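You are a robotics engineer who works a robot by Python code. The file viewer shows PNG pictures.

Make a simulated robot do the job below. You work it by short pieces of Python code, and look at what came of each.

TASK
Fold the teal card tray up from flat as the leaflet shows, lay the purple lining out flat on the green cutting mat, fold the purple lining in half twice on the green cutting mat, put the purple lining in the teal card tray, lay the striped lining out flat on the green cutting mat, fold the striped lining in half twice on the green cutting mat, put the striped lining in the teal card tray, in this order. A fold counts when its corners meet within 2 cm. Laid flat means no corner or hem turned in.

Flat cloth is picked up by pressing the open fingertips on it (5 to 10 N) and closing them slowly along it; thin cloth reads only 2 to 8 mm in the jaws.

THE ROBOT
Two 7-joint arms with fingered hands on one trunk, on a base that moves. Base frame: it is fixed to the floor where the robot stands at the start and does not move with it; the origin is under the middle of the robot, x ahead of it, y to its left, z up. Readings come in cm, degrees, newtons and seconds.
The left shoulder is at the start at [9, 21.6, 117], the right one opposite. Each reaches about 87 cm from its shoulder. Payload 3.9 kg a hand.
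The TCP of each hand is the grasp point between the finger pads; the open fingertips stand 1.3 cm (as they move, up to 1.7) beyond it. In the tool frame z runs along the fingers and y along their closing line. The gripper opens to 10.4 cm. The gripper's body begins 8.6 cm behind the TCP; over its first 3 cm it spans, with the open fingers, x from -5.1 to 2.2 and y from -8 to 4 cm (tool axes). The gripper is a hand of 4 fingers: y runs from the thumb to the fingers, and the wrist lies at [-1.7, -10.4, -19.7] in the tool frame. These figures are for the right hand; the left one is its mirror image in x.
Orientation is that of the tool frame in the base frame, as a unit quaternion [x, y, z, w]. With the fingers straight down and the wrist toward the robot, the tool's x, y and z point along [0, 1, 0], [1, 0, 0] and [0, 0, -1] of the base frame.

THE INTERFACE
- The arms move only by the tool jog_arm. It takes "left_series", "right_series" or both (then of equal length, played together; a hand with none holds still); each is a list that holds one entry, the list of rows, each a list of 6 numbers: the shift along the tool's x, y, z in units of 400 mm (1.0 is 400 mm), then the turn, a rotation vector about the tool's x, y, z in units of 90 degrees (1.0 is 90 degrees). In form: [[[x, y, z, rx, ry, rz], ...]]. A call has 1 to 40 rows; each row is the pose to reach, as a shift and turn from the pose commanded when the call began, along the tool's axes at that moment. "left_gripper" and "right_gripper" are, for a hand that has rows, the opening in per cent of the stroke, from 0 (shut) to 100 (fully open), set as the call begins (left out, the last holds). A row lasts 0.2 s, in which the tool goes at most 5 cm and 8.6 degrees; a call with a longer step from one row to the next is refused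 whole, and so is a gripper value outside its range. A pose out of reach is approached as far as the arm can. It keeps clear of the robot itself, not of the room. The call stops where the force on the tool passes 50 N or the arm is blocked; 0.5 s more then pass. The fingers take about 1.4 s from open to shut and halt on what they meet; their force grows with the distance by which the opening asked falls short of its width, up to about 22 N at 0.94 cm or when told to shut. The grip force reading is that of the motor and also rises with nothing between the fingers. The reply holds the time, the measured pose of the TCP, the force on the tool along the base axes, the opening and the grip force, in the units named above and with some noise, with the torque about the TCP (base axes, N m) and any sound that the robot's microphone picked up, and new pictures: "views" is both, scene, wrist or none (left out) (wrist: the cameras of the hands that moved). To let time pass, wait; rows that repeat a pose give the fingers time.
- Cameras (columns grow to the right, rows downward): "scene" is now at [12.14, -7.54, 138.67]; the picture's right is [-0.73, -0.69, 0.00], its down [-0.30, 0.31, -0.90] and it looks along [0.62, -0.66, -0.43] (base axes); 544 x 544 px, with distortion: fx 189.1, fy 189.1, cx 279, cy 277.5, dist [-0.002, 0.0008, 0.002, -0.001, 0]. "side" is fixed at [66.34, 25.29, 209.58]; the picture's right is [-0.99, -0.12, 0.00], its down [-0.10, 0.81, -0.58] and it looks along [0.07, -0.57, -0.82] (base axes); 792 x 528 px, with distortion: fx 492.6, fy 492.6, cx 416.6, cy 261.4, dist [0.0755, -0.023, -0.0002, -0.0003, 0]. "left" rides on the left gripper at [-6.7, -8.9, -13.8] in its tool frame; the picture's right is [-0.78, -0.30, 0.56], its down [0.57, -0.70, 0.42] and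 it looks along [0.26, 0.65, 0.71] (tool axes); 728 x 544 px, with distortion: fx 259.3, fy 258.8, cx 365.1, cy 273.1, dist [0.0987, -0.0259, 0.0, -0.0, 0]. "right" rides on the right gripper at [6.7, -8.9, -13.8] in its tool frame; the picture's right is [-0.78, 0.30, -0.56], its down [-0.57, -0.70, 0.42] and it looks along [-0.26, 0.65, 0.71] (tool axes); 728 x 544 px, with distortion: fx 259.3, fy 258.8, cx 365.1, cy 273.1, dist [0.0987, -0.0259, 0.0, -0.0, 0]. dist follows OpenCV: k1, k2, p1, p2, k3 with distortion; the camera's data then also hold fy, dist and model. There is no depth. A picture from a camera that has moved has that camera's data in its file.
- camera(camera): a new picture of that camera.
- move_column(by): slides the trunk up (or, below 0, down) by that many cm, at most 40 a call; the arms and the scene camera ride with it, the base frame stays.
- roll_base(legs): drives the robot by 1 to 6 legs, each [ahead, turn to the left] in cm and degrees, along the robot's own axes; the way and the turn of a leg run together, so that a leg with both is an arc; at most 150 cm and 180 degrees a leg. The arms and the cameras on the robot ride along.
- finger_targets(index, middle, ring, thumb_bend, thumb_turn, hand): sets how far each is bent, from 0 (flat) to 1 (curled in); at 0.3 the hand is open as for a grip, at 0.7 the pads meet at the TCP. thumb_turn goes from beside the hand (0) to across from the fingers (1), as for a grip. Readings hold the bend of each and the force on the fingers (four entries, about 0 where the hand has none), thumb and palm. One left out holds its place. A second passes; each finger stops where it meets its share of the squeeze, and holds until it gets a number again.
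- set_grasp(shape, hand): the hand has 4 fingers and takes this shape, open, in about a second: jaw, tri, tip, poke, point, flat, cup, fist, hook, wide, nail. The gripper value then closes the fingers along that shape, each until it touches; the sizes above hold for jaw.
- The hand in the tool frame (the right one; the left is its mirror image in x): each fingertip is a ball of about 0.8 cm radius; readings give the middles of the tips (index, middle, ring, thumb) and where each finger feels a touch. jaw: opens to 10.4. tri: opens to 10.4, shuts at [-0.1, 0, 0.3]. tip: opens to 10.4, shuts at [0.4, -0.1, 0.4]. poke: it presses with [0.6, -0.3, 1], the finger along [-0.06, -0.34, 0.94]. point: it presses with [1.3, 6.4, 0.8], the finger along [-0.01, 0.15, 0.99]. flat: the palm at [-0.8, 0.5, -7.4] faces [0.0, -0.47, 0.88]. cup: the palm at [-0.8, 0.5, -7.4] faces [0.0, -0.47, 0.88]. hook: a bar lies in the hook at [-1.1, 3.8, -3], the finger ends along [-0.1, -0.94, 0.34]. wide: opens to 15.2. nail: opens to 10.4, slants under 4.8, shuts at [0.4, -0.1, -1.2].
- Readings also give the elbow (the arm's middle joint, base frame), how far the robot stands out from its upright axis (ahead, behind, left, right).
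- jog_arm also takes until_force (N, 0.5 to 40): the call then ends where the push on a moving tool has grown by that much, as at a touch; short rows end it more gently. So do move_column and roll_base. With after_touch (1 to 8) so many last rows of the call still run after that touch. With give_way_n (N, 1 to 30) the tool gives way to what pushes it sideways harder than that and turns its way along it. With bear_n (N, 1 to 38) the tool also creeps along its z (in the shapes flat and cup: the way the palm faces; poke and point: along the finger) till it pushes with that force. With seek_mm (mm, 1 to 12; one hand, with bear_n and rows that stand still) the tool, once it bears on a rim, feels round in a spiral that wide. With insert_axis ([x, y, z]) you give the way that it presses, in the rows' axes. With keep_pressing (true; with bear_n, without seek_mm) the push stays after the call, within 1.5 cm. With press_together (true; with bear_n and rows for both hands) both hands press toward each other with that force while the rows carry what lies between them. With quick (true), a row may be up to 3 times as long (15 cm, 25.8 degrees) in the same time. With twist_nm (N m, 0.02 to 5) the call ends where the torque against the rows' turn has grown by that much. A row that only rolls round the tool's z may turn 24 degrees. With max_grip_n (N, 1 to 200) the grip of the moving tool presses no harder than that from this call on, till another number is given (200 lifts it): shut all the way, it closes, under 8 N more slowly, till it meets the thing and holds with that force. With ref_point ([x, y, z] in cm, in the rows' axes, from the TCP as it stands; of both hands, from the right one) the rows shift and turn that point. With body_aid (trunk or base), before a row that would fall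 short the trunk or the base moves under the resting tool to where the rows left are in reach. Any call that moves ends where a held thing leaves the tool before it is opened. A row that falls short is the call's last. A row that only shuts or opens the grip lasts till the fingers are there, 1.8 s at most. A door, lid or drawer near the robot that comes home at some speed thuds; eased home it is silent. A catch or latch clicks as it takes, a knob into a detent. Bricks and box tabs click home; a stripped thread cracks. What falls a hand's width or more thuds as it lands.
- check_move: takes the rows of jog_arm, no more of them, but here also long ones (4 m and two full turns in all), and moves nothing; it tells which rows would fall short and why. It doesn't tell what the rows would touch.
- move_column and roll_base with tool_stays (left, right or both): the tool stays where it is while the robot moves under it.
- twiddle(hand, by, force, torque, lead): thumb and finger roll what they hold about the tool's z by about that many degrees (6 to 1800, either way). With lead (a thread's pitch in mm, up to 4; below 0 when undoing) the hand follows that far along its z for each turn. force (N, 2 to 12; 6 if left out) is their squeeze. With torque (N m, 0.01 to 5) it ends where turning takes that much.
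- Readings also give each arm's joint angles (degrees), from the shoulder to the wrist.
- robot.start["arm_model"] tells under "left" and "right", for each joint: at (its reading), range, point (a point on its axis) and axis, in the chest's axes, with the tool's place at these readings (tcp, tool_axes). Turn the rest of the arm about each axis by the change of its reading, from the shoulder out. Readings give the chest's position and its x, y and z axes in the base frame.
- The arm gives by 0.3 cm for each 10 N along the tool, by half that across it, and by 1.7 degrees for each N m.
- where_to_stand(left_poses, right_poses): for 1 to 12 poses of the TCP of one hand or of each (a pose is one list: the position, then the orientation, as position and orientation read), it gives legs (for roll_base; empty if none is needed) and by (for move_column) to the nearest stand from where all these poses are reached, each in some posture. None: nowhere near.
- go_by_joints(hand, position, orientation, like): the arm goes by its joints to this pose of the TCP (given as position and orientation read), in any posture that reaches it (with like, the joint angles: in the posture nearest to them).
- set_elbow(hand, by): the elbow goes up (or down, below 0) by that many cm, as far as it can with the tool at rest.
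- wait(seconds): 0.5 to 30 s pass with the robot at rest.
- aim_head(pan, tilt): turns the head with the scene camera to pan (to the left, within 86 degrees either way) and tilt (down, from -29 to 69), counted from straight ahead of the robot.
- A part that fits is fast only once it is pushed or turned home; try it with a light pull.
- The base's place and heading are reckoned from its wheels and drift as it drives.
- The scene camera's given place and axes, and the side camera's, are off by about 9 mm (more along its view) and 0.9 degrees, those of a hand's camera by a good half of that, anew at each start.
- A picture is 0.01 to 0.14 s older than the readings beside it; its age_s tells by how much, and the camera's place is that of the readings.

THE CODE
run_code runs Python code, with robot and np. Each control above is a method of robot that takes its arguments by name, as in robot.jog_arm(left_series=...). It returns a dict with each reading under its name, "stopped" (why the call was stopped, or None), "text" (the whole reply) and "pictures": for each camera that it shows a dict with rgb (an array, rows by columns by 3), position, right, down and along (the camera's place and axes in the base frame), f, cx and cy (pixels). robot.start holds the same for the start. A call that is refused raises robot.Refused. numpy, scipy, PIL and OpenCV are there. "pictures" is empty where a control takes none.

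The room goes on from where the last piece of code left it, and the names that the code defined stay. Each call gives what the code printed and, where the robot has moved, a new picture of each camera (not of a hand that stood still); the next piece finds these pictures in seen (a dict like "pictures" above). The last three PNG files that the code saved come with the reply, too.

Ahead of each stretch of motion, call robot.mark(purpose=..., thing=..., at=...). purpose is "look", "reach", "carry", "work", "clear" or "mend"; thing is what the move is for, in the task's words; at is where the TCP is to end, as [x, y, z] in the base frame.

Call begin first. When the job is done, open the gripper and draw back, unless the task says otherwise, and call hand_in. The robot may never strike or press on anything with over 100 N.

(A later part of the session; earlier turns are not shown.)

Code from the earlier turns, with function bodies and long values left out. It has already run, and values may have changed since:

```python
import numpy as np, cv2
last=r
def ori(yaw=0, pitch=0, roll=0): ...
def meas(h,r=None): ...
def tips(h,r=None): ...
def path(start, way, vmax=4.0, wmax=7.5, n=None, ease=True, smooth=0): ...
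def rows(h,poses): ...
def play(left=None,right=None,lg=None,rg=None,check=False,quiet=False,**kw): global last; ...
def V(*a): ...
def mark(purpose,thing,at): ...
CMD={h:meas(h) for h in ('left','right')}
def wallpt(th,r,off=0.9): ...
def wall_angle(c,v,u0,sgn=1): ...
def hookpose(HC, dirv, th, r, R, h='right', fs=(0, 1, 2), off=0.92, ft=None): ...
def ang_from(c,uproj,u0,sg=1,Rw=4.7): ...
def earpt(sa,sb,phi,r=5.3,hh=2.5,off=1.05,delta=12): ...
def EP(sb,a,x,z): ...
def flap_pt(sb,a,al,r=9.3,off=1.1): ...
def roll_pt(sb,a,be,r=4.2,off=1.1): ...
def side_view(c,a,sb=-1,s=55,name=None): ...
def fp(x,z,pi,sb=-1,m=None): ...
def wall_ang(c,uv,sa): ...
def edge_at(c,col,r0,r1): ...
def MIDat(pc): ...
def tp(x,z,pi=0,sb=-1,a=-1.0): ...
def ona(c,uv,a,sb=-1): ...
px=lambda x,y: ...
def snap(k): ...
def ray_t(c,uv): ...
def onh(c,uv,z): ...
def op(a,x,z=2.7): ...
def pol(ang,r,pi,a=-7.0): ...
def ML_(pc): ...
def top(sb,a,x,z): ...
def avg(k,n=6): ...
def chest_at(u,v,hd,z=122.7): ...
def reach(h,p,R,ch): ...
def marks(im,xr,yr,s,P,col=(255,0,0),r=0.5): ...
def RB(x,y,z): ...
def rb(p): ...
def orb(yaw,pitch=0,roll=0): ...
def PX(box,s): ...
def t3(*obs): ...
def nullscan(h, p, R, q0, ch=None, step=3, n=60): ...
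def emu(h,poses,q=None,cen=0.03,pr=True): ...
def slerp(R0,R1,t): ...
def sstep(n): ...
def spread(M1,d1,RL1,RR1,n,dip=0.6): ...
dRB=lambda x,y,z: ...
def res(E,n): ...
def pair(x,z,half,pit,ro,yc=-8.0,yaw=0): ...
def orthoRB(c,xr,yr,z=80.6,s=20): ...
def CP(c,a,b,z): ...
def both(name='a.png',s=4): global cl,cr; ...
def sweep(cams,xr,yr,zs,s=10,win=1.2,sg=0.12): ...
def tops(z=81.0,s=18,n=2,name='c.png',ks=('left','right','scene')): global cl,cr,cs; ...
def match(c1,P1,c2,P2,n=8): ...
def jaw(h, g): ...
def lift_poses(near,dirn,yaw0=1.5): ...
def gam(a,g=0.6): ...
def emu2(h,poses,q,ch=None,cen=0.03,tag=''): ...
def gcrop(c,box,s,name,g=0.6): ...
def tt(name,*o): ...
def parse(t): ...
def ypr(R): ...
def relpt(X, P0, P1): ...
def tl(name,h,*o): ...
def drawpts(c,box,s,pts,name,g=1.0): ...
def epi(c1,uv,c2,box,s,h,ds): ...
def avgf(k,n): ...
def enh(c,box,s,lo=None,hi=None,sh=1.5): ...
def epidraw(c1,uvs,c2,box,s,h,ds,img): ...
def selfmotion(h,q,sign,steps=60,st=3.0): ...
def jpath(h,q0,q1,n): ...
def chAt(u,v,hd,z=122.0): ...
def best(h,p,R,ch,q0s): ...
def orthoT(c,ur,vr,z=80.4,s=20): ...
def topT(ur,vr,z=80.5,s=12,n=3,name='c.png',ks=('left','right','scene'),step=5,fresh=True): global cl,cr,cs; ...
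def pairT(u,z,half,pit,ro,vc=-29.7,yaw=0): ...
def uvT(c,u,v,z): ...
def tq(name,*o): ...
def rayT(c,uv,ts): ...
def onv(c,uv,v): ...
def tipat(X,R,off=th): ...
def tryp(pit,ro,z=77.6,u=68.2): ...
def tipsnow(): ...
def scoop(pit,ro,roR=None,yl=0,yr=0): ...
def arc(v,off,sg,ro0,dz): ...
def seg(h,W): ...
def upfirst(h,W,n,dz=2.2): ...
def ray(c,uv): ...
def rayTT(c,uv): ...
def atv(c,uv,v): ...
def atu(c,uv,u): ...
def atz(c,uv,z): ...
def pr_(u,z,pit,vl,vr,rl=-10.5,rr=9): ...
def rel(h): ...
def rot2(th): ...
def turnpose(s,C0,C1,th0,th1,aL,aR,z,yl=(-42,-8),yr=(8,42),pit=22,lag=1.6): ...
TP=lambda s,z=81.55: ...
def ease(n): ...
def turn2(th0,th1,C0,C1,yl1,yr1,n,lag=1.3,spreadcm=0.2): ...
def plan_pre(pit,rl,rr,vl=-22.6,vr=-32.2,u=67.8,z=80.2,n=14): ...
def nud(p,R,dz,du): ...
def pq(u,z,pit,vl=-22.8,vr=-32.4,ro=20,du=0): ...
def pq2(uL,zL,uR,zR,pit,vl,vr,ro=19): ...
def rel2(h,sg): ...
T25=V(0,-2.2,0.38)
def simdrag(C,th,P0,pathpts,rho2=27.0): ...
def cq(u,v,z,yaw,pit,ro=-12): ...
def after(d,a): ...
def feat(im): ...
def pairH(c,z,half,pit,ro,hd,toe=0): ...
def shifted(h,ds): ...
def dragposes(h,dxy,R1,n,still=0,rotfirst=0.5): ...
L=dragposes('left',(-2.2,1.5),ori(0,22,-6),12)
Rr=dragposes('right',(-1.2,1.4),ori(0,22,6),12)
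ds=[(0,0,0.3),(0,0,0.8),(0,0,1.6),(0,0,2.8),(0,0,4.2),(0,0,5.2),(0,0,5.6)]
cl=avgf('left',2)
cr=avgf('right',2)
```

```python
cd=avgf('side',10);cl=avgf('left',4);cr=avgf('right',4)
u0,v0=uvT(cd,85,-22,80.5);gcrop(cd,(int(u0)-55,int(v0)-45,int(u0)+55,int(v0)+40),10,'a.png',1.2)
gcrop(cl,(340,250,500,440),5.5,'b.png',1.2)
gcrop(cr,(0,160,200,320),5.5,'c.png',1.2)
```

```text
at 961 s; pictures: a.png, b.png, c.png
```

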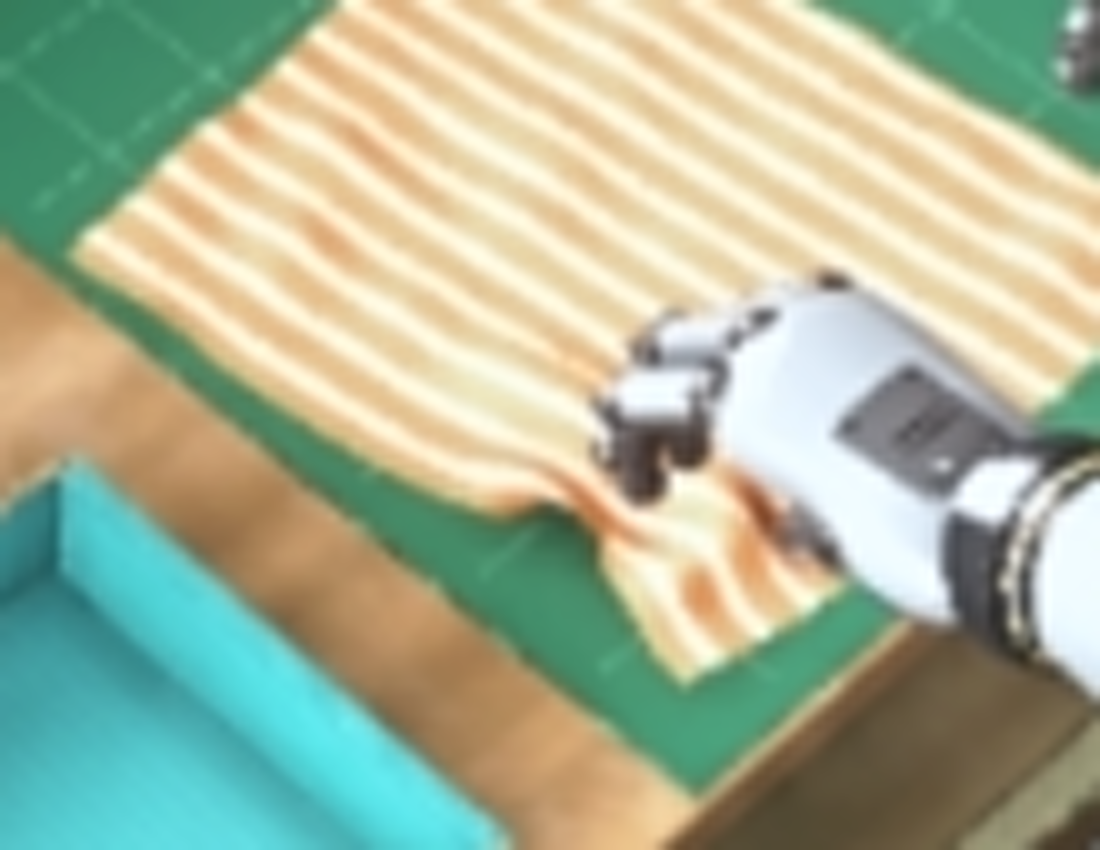

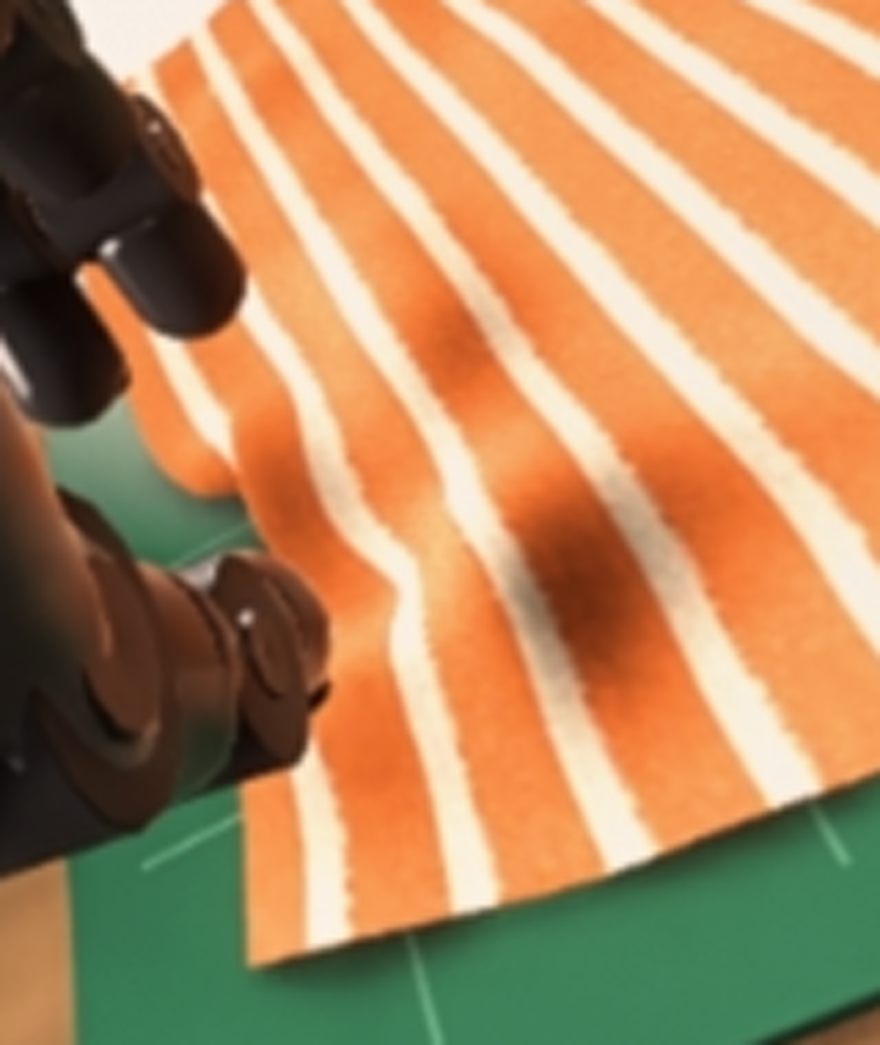

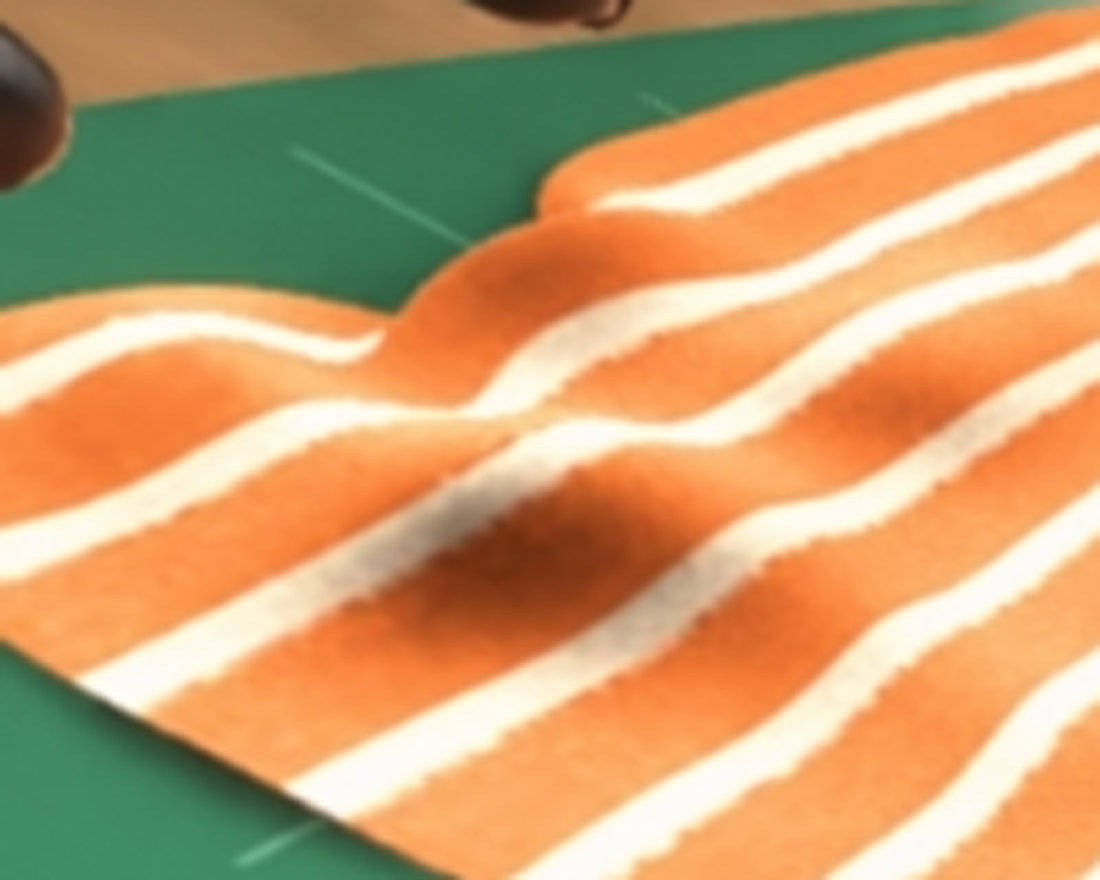

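```python
print('A',atz(cl,PX((340,250,500,440),5.5)(248,967),80.6),'D',atz(cr,PX((0,120,428,480),2.5)(508,101),80.45))
RL=ori(-30,24,-6);RR=ori(38,24,6)
gl=tipat(V(77.5,-17.9,81.75),RL,T25);gr=tipat(V(99.2,-16.4,81.6),RR,T25)
L=path(CMD['left'],[(gl[0]+V(0,0,3.5),RL),gl],n=15,smooth=1)
Rr=path(CMD['right'],[(V(92,-27,89),ori(22,24,6)),(gr[0]+V(-0.5,-0.5,3.5),RR),gr],n=15,smooth=1)
emu2('left',L,last['left_joint angles']);emu2('right',Rr,last['right_joint angles'])
c=robot.check_move(left_series=rows('left',L),right_series=rows('right',Rr));print(c['text'][:120])
def keypts(h,p,R):
    s=1 if h=='right' else -1
    K=np.array([[6.7,-8.9,-13.8],[-1.7,-10.4,-19.7],[1.2,4.5,-4],[-3.5,4.5,-4],[1.2,4,-9],[-4,4,-9],[0,-7,-8],[0,0,0],[-1.5,-3,-12]],float)*V(s,1,1)
    return p+K@R.T
def mind(a,b): 
    A=keypts('left',*a);Bq=keypts('right',*b);d=np.linalg.norm(A[:,None]-Bq[None],axis=2);return d.min().round(1)
print([mind(a,b) for a,b in zip(L,Rr)])
print(keypts('left',*gl).round(1))
```

```text
A [ 76.15 -16.69  80.6 ] D [100.87 -14.89  80.45]
 left end [ 25.  53. -69. 107. -25. -26.  87.] maxstep 4 err 0.0 margin 26 elb [ 47.  21. 106.]
 right end [ 50.  11. -52.  51.  54. -18.  -2.] maxstep 10 err 0.0 margin 21 elb [ 59. -44. 105.]
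every row is in reach
left fingertips at the last pose, as now bent (base frame): [[48.2, -67.5, 83.4], [50.1, -66.8, 83
[np.float64(8.7), np.float64(9.0), np.float64(9.6), np.float64(10.5), np.float64(11.7), np.float64(10.5), np.float64(9.1), np.float64(7.7), np.float64(6.4), np.float64(5.5), np.float64(5.4), np.float64(6.0), np.float64(6.9), np.float64(6.5), np.float64(6.1)]
[[ 64.4 -16.3  92.5]
 [ 65.9  -6.8  96.5]
 [ 80.9 -20.7  88.6]
 [ 83.4 -16.7  88.1]
 [ 79.  -19.   92.9]
 [ 81.7 -14.6  92.4]
 [ 71.2 -13.3  87.4]
 [ 79.1 -18.8  83. ]
 [ 74.  -12.6  92.5]]
at 961 s; pictures: scene, side
```

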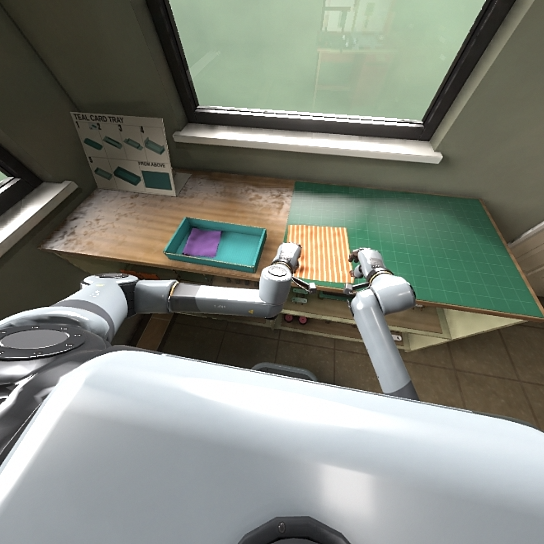

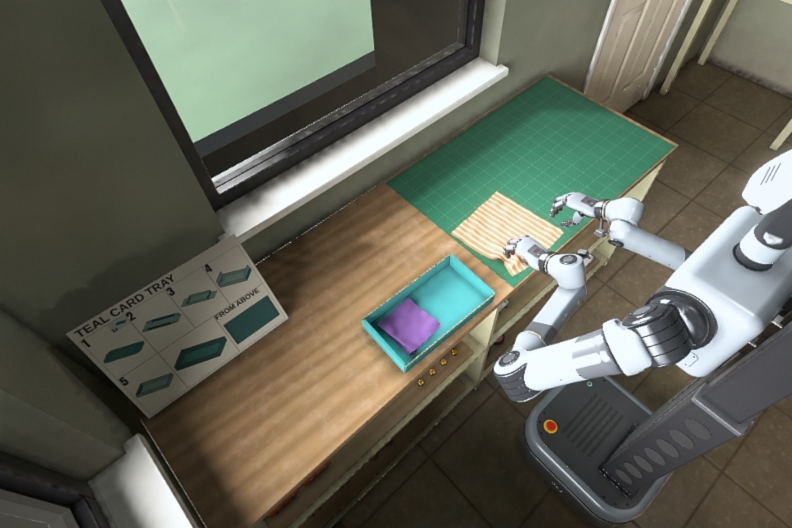

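```python
RL=ori(-25,34,-6);RR=ori(44,18,9)
gl=tipat(V(77.5,-17.9,81.85),RL,T25);gr=tipat(V(99.2,-16.4,81.6),RR,T25)
n=16
L=path(CMD['left'],[(gl[0]+V(0,0,3),RL)],n=8,smooth=1);L=L+path(L[-1],[gl],n=8)
Rr=path(CMD['right'],[(V(95,-31,89),ori(22,20,8)),(gr[0]+V(-0.3,-1,3.5),RR),gr],n=n,smooth=1)
print([float(mind(a,b)) for a,b in zip(L,Rr)])
emu2('left',L,last['left_joint angles']);emu2('right',Rr,last['right_joint angles'])
c=robot.check_move(left_series=rows('left',L),right_series=rows('right',Rr));print(c['text'][:60])
if c['text'].startswith('every row') and min(mind(a,b) for a,b in zip(L,Rr))>7.5:
    mark('mend','striped lining',gr[0])
    play(left=L,right=Rr)
    play(left=[CMD['left']]*4,right=[CMD['right']]*4,bear_n=5)
    print(tips('left')[3],tips('right')[3])
    cl=avgf('left',2);cr=avgf('right',2);cd=avgf('side',4)
    gcrop(cl,(300,100,728,440),2.2,'a.png',0.9)
    gcrop(cr,(0,100,450,480),2.2,'b.png',0.9)
    u0,v0=uvT(cd,85,-22,80.5);gcrop(cd,(int(u0)-65,int(v0)-55,int(u0)+55,int(v0)+40),8,'c.png',1.2)
```

```text
[9.3, 10.6, 12.7, 15.0, 14.4, 14.1, 13.9, 13.3, 12.4, 11.4, 10.7, 10.5, 10.5, 10.5, 10.0, 9.4]
 left end [ 15.  49. -61. 103. -54. -25. 106.] maxstep 7 err 0.0 margin 26 elb [ 43.  20. 103.]
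 right end [ 59.   5. -42.  35.  79. -31. -33.] maxstep 11 err 0.0 margin 21 elb [ 61. -40. 109.]
every row is in reach
left fingertips at the last pose, as n
t 965.1 stopped None ["left joints allow a turn about the tool's z of: [20.0, -140.0]", "right joints allow a turn about the tool's z of: [0.0, 0.0]", 'stops so far: 3, the hardest at 71 N']
  left p [ 78.96 -18.45  83.3 ] ypr [-24.6  33.9  -5.7] F [-0.1  0.8  0.1] open 2.73 grip 0.1 ff [0.0, 0.0, 0.0, 0.0, 0.0, 0.0] elb [ 47.  21. 107.] q [ 27  54 -74 103 -56 -32 119]
  right p [100.63 -14.97  82.61] ypr [44.5 18.2  9.5] F [-0.2 -0.1 -0.2] open 2.57 grip 0.0 ff [0.0, 0.0, 0.1, 0.0, 0.0, 0.1] elb [ 61. -39. 109.] q [ 59   3 -36  33  77 -33 -36]
t 966.4 stopped None ["left joints allow a turn about the tool's z of: [20.0, -140.0]", "right joints allow a turn about the tool's z of: [0.0, 0.0]", 'stops so far: 3, the hardest at 71 N']
  left p [ 79.18 -18.63  82.76] ypr [-24.6  33.9  -5.7] F [-0.9 -0.3  1.3] open 2.7 grip 0.1 ff [0.0, 0.0, 0.1, 0.0, 0.1, 0.0] elb [ 48.  21. 106.] q [ 27  53 -74 101 -57 -31 120]
  right p [100.84 -14.72  82.19] ypr [44.5 18.3  9.4] F [-0.8 -0.   3.5] open 2.68 grip 0.0 ff [0.0, 0.0, 0.0, 0.0, 0.0, 0.1] elb [ 61. -38. 111.] q [ 63   0 -34  23  83 -32 -44]
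[ 77.81 -18.04  81.36] [ 99.51 -16.1   81.36]
at 966 s; pictures: scene, right, left, side, a.png, b.png, c.png
```

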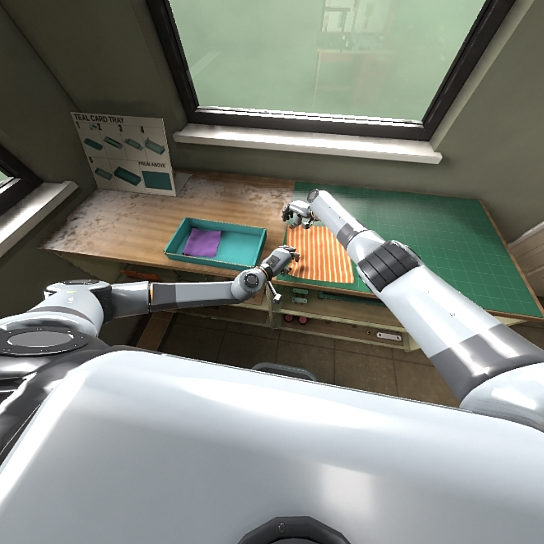

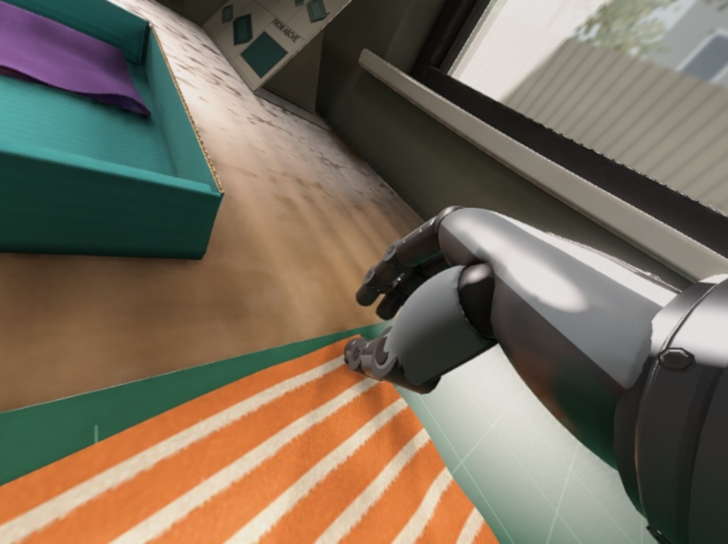

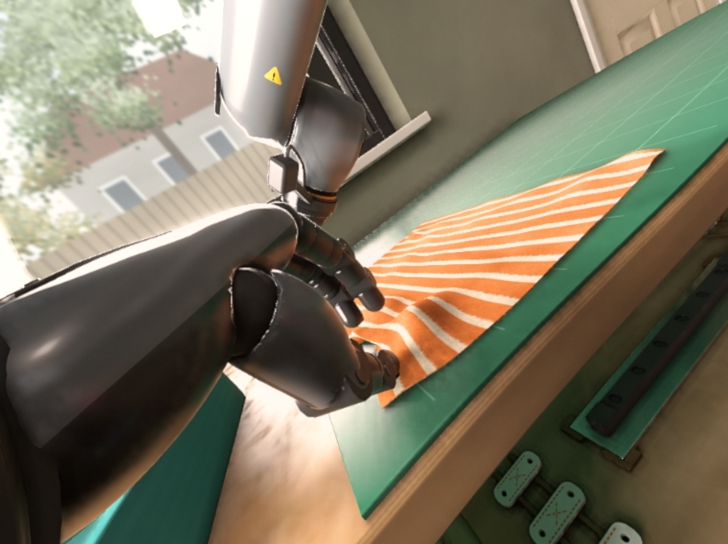

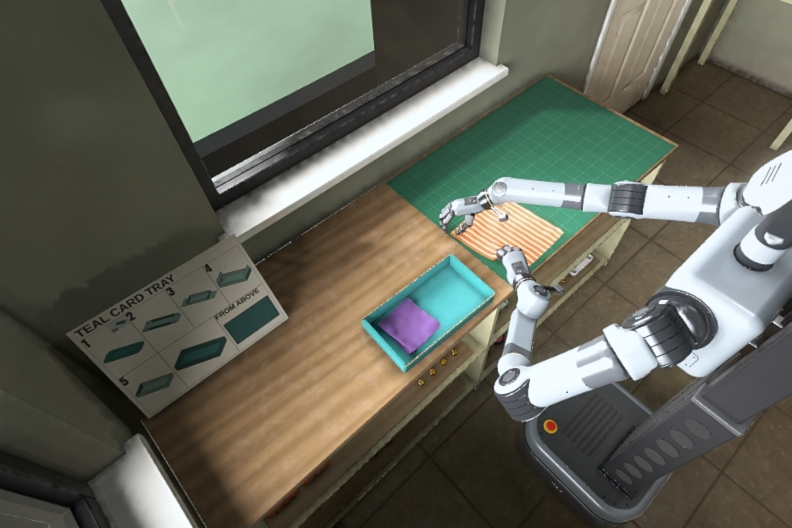

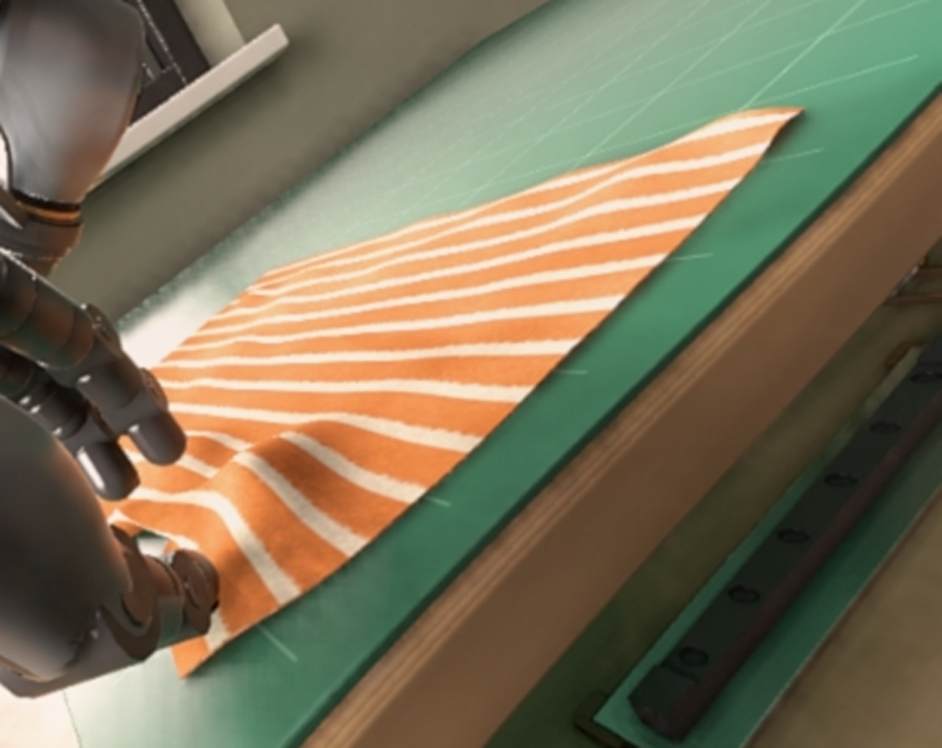

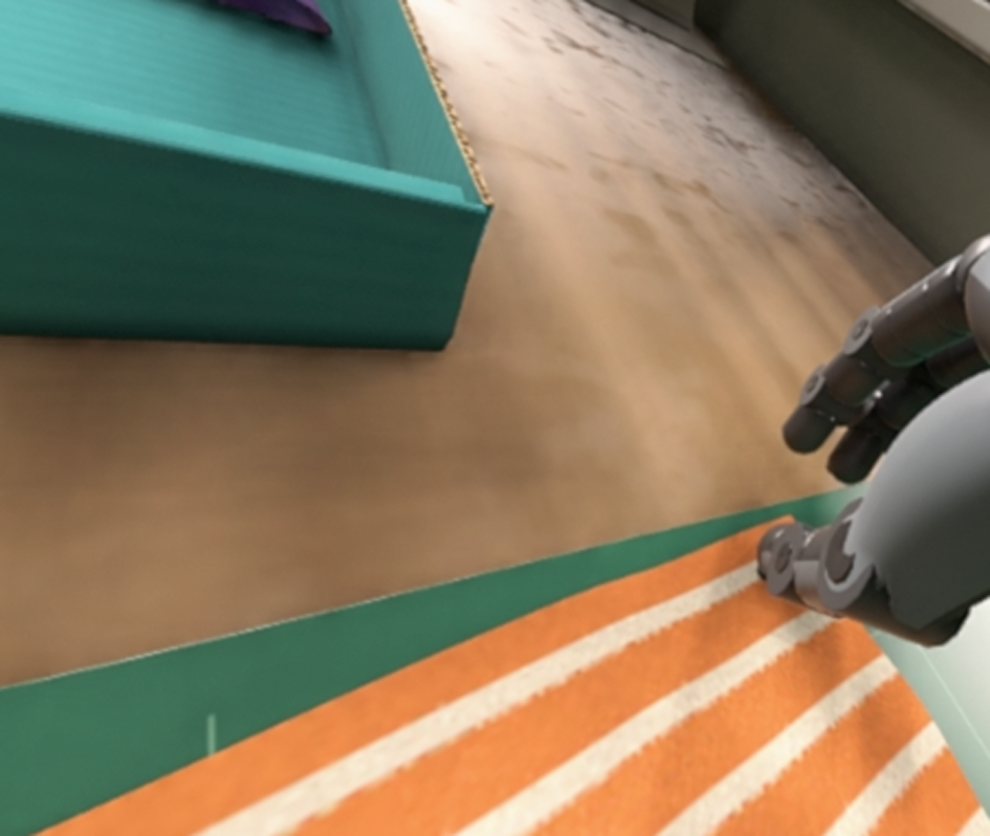

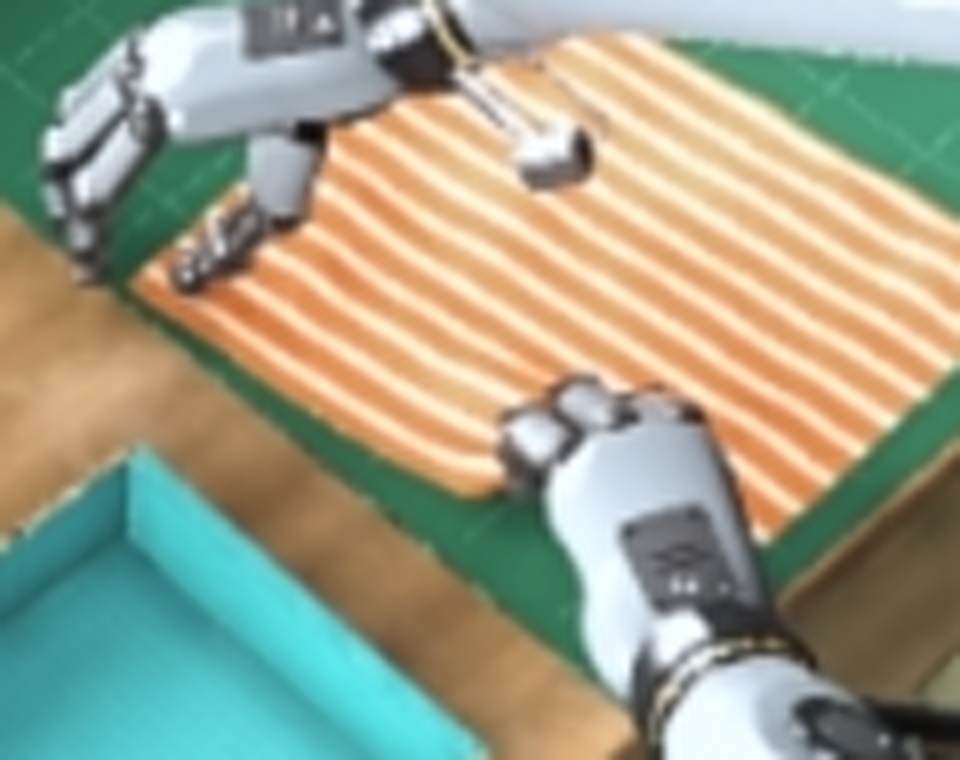

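```python
L=dragposes('left',(-1.3,0.1),ori(-25,34,-6),12,still=3);Rr=dragposes('right',(1.7,-0.5),ori(37,26,8),12,still=3)
emu2('right',Rr,last['right_joint angles'])
mark('mend','striped lining',Rr[-1][0])
play(left=L,right=Rr,bear_n=5)
print(tips('left')[3],tips('right')[3])
cl=avgf('left',2);cr=avgf('right',2);cd=avgf('side',4)
gcrop(cl,(300,200,560,440),4,'a.png',0.9)
gcrop(cr,(0,200,450,544),2.2,'b.png',0.9)
u0,v0=uvT(cd,85,-22,80.5);gcrop(cd,(int(u0)-65,int(v0)-55,int(u0)+55,int(v0)+40),8,'c.png',1.2)
```

```text
right end [ 56.   7. -47.  37.  82. -17. -30.] maxstep 7 err 0.1 margin 19 elb [ 60. -41. 108.]
t 969.8 stopped None ["left joints allow a turn about the tool's z of: [120.0, -140.0]", "right joints allow a turn about the tool's z of: [0.0, 0.0]", 'stops so far: 3, the hardest at 71 N']
  left p [ 78.3  -18.82  82.67] ypr [-25.   34.2  -5.8] F [5.2 0.  7.9] open 2.75 grip 0.0 ff [0.1, 0.0, 0.1, 0.0, 0.0, 0.0] elb [ 47.  20. 106.] q [ 26  53 -74 102 -58 -31 120]
  right p [102.4  -15.4   82.72] ypr [37.4 26.1  7.9] F [-4.9  0.4  7.8] open 2.58 grip 0.1 ff [0.1, 0.1, 0.0, 0.0, 0.0, 0.0] elb [ 60. -40. 107.] q [ 53   4 -37  38  71 -21 -31]
[ 76.93 -18.22  81.4 ] [100.9  -16.45  81.46]
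at 970 s; pictures: scene, right, left, side, a.png, b.png, c.png
```

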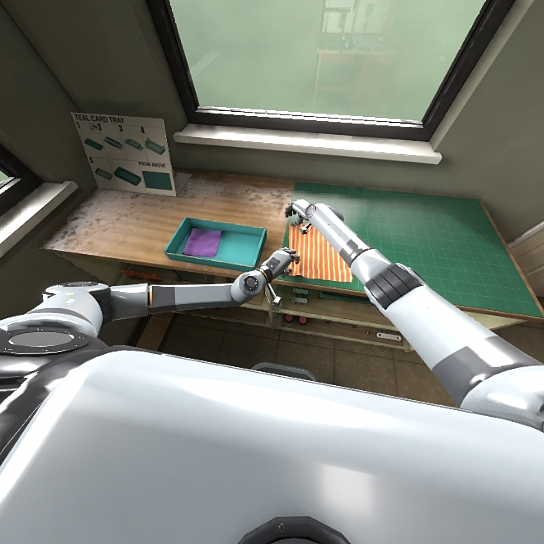

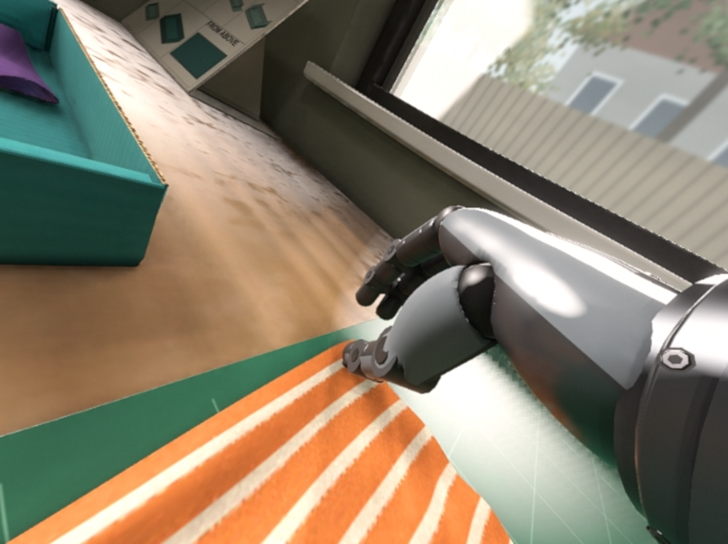

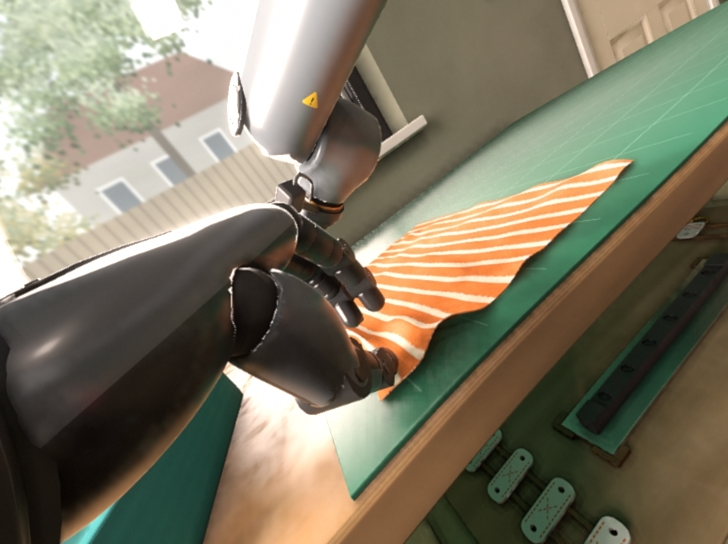

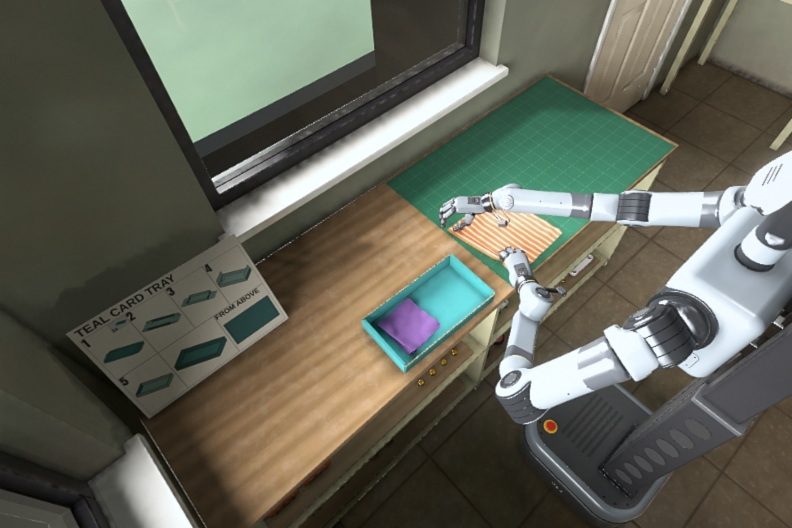

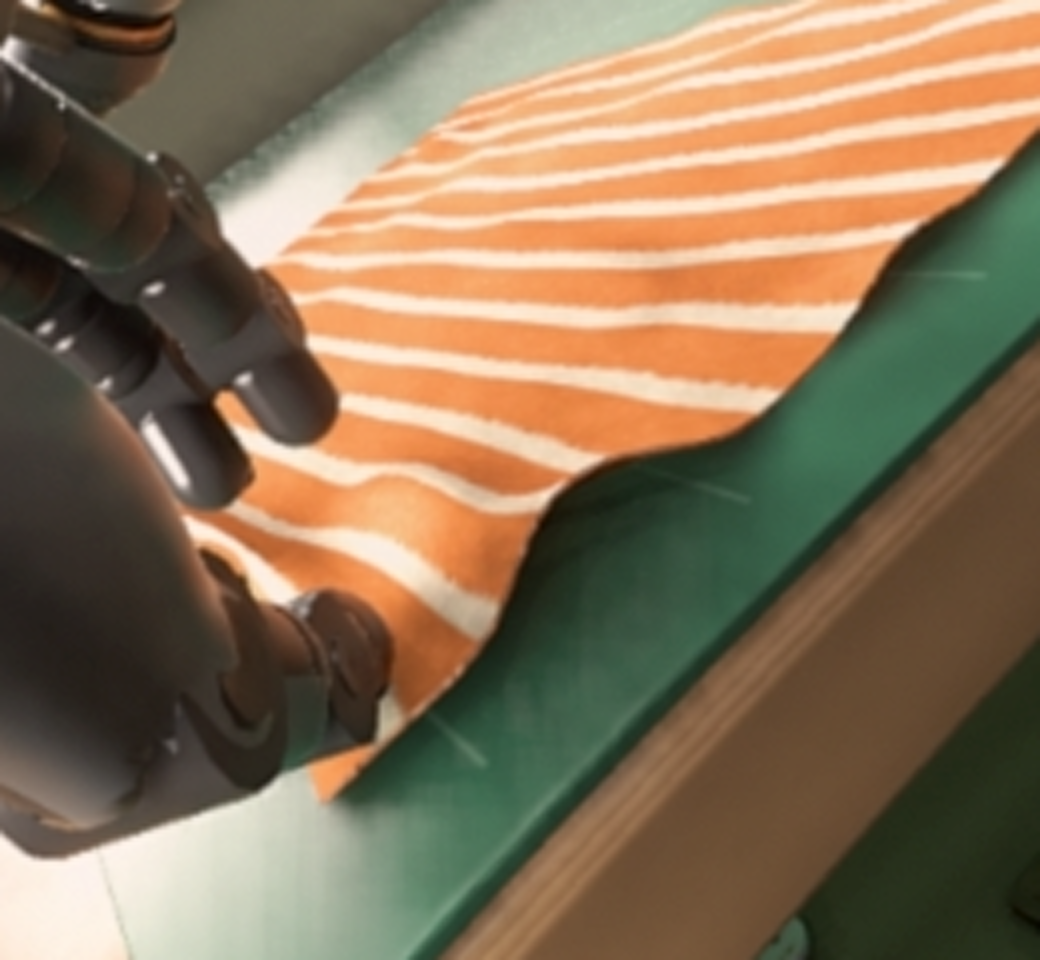

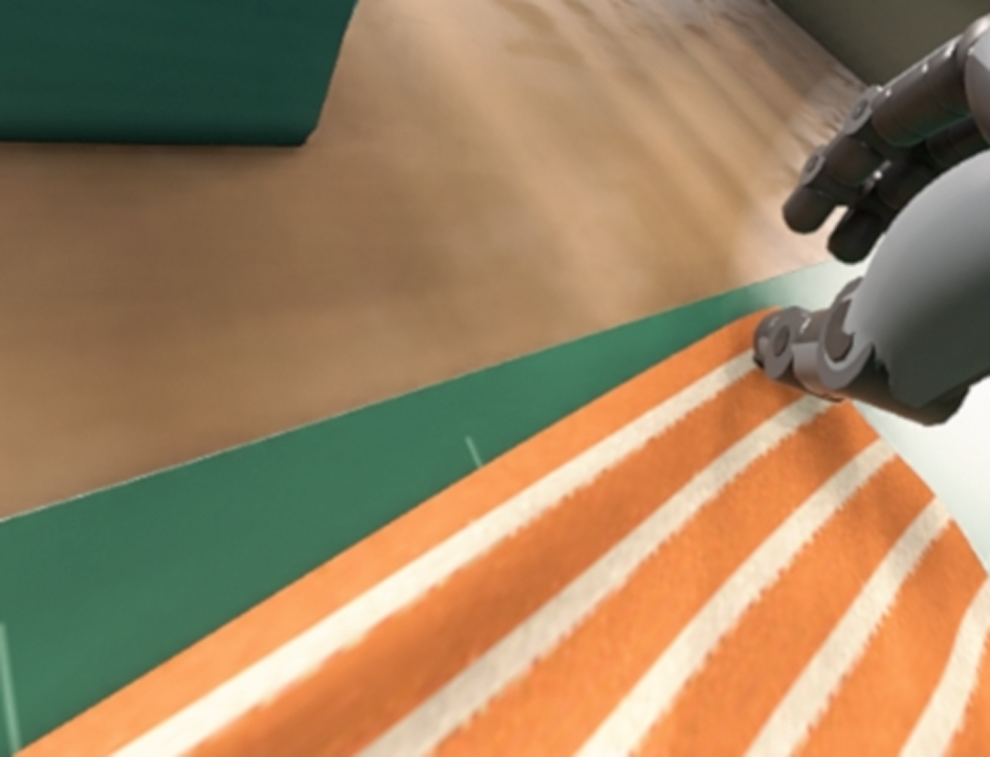

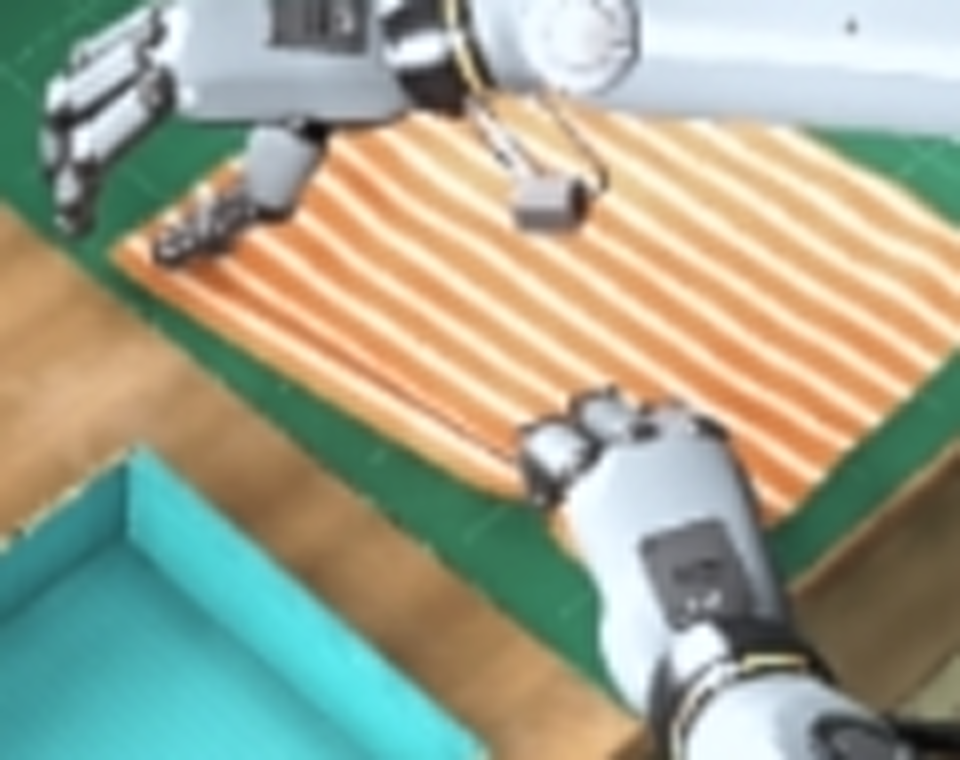

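```python
cd=avgf('side',12);cs=avgf('scene',12);cl=avgf('left',4)
u0,v0=uvT(cd,83,-18,80.5);gcrop(cd,(int(u0)-25,int(v0)-22,int(u0)+25,int(v0)+22),20,'a.png',1.0)
u0,v0=uvT(cs,84,-18,80.5);gcrop(cs,(int(u0)-22,int(v0)-25,int(u0)+28,int(v0)+22),20,'b.png',1.0)
gcrop(cl,(325,290,425,410),8,'c.png',0.9)
```

```text
at 970 s; pictures: a.png, b.png, c.png
```

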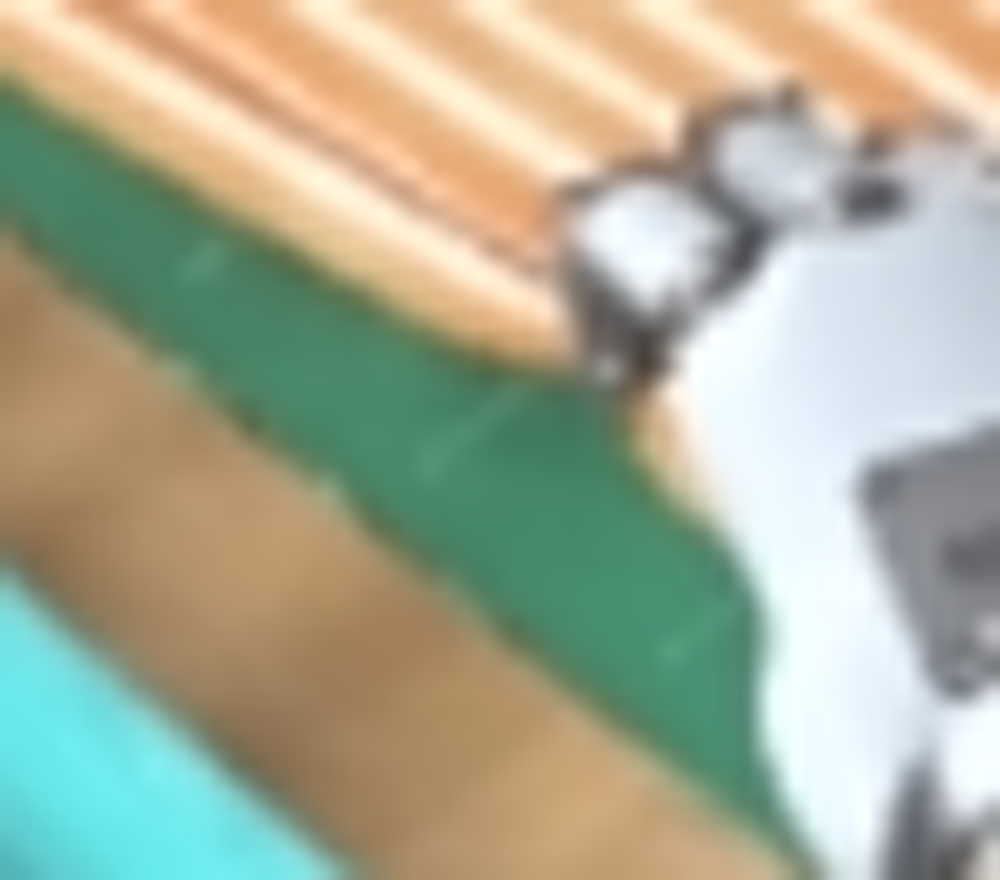

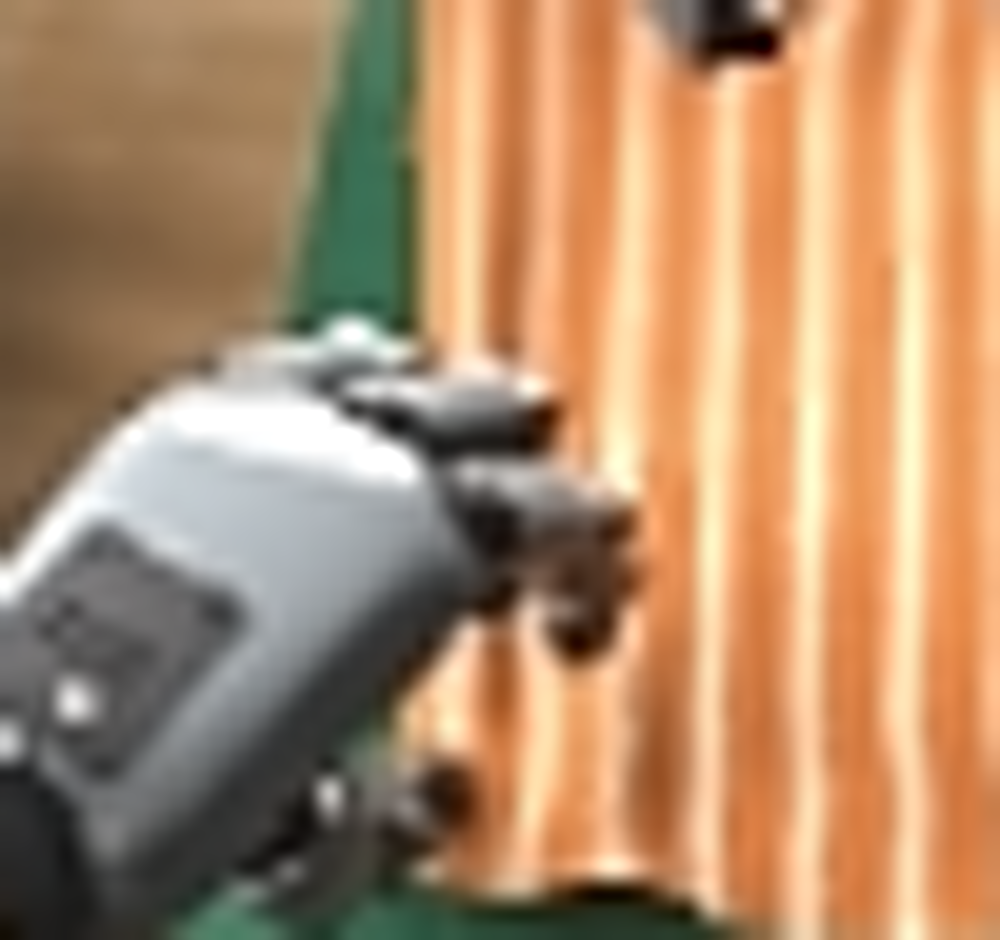

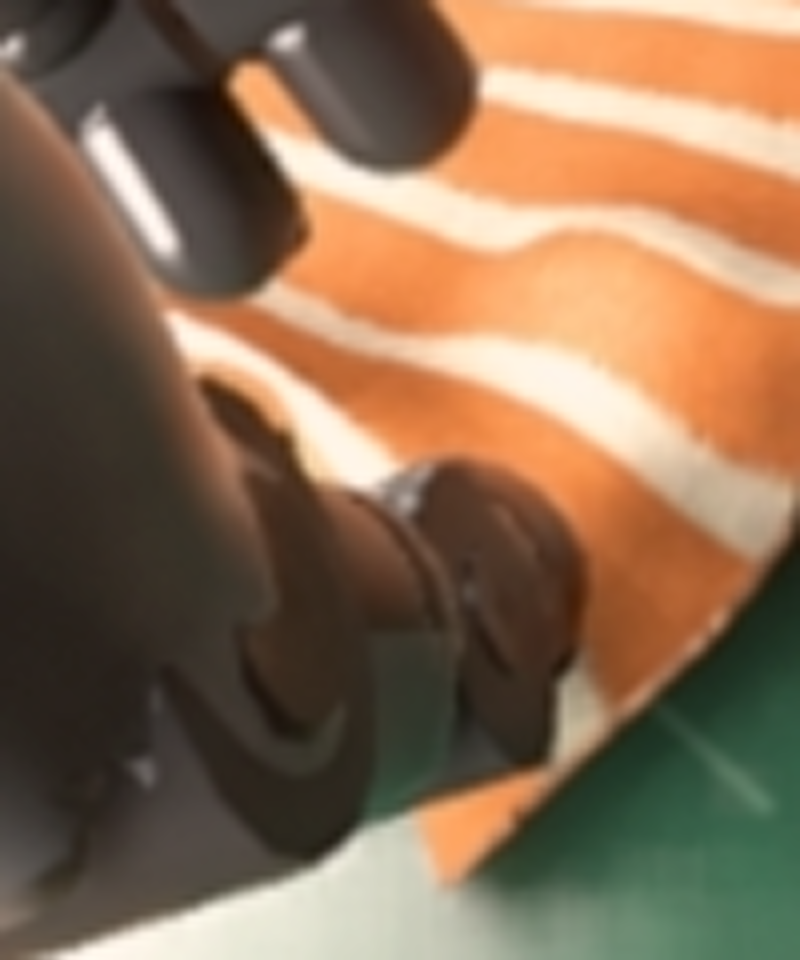

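```python
RL=ori(0,24,-6);RR=ori(0,24,6)
hl=tipat(V(80.5,-20.5,87),RL,T25);hr=tipat(V(81,-38.5,87),RR,T25)
L=upfirst('left',[hl],13);Rr=upfirst('right',[(V(95,-29,89),ori(20,24,7)),hr],13)
print([float(mind(a,b)) for a,b in zip(L,Rr)])
emu2('left',L,last['left_joint angles']);emu2('right',Rr,last['right_joint angles'])
L=[L[0][0:2]]+L;Rr=[Rr[0]]+Rr
L[0]=(CMD['left'][0]+V(0.15,0,0.4),CMD['left'][1]);Rr[0]=(CMD['right'][0]+V(-0.15,0,0.4),CMD['right'][1])
mark('clear','striped lining',hr[0])
play(left=L,right=Rr)
cl=avgf('left',3);cr=avgf('right',3);cd=avgf('side',8)
u0,v0=uvT(cd,85,-22,80.5);gcrop(cd,(int(u0)-55,int(v0)-45,int(u0)+55,int(v0)+40),9,'a.png',1.2)
gcrop(cr,(0,150,400,470),2.7,'b.png',1.1)
topT((70,108),(-48,-12),80.5,12,name='c.png')
```

```text
[8.7, 8.7, 8.7, 8.6, 7.9, 7.2, 7.2, 8.1, 9.0, 9.8, 10.8, 11.7, 9.8, 8.3, 7.6, 7.7]
 left end [ 27.  37. -66. 109. -22. -66.  88.] maxstep 4 err 0.0 margin 33 elb [ 49.  14. 101.]
 right end [ -7.  16. -23. 116. -13. -46.  34.] maxstep 10 err 0.0 margin 28 elb [ 33. -51.  94.]
t 973.7 stopped None ["left joints allow a turn about the tool's z of: [260.0, -60.0]", "right joints allow a turn about the tool's z of: [20.0, -310.0]", 'stops so far: 3, the hardest at 71 N']
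  left p [ 82.38 -20.44  87.91] ypr [ 0.6 23.6 -6.2] F [-0.5  0.3 -0.1] open 2.76 grip 0.1 ff [0.1, 0.0, 0.0, 0.0, 0.1, 0.0] elb [ 52.  15. 105.] q [ 35  42 -75 110 -18 -68  97]
  right p [ 82.75 -38.58  88.11] ypr [ 0.2 24.2  5.8] F [ 0.1 -0.1 -0.1] open 2.67 grip 0.0 ff [0.0, 0.0, 0.0, 0.0, 0.0, 0.1] elb [ 32. -49.  94.] q [ -9  12 -22 116 -13 -46  30]
at 974 s; pictures: scene, right, left, side, a.png, b.png, c.png
```

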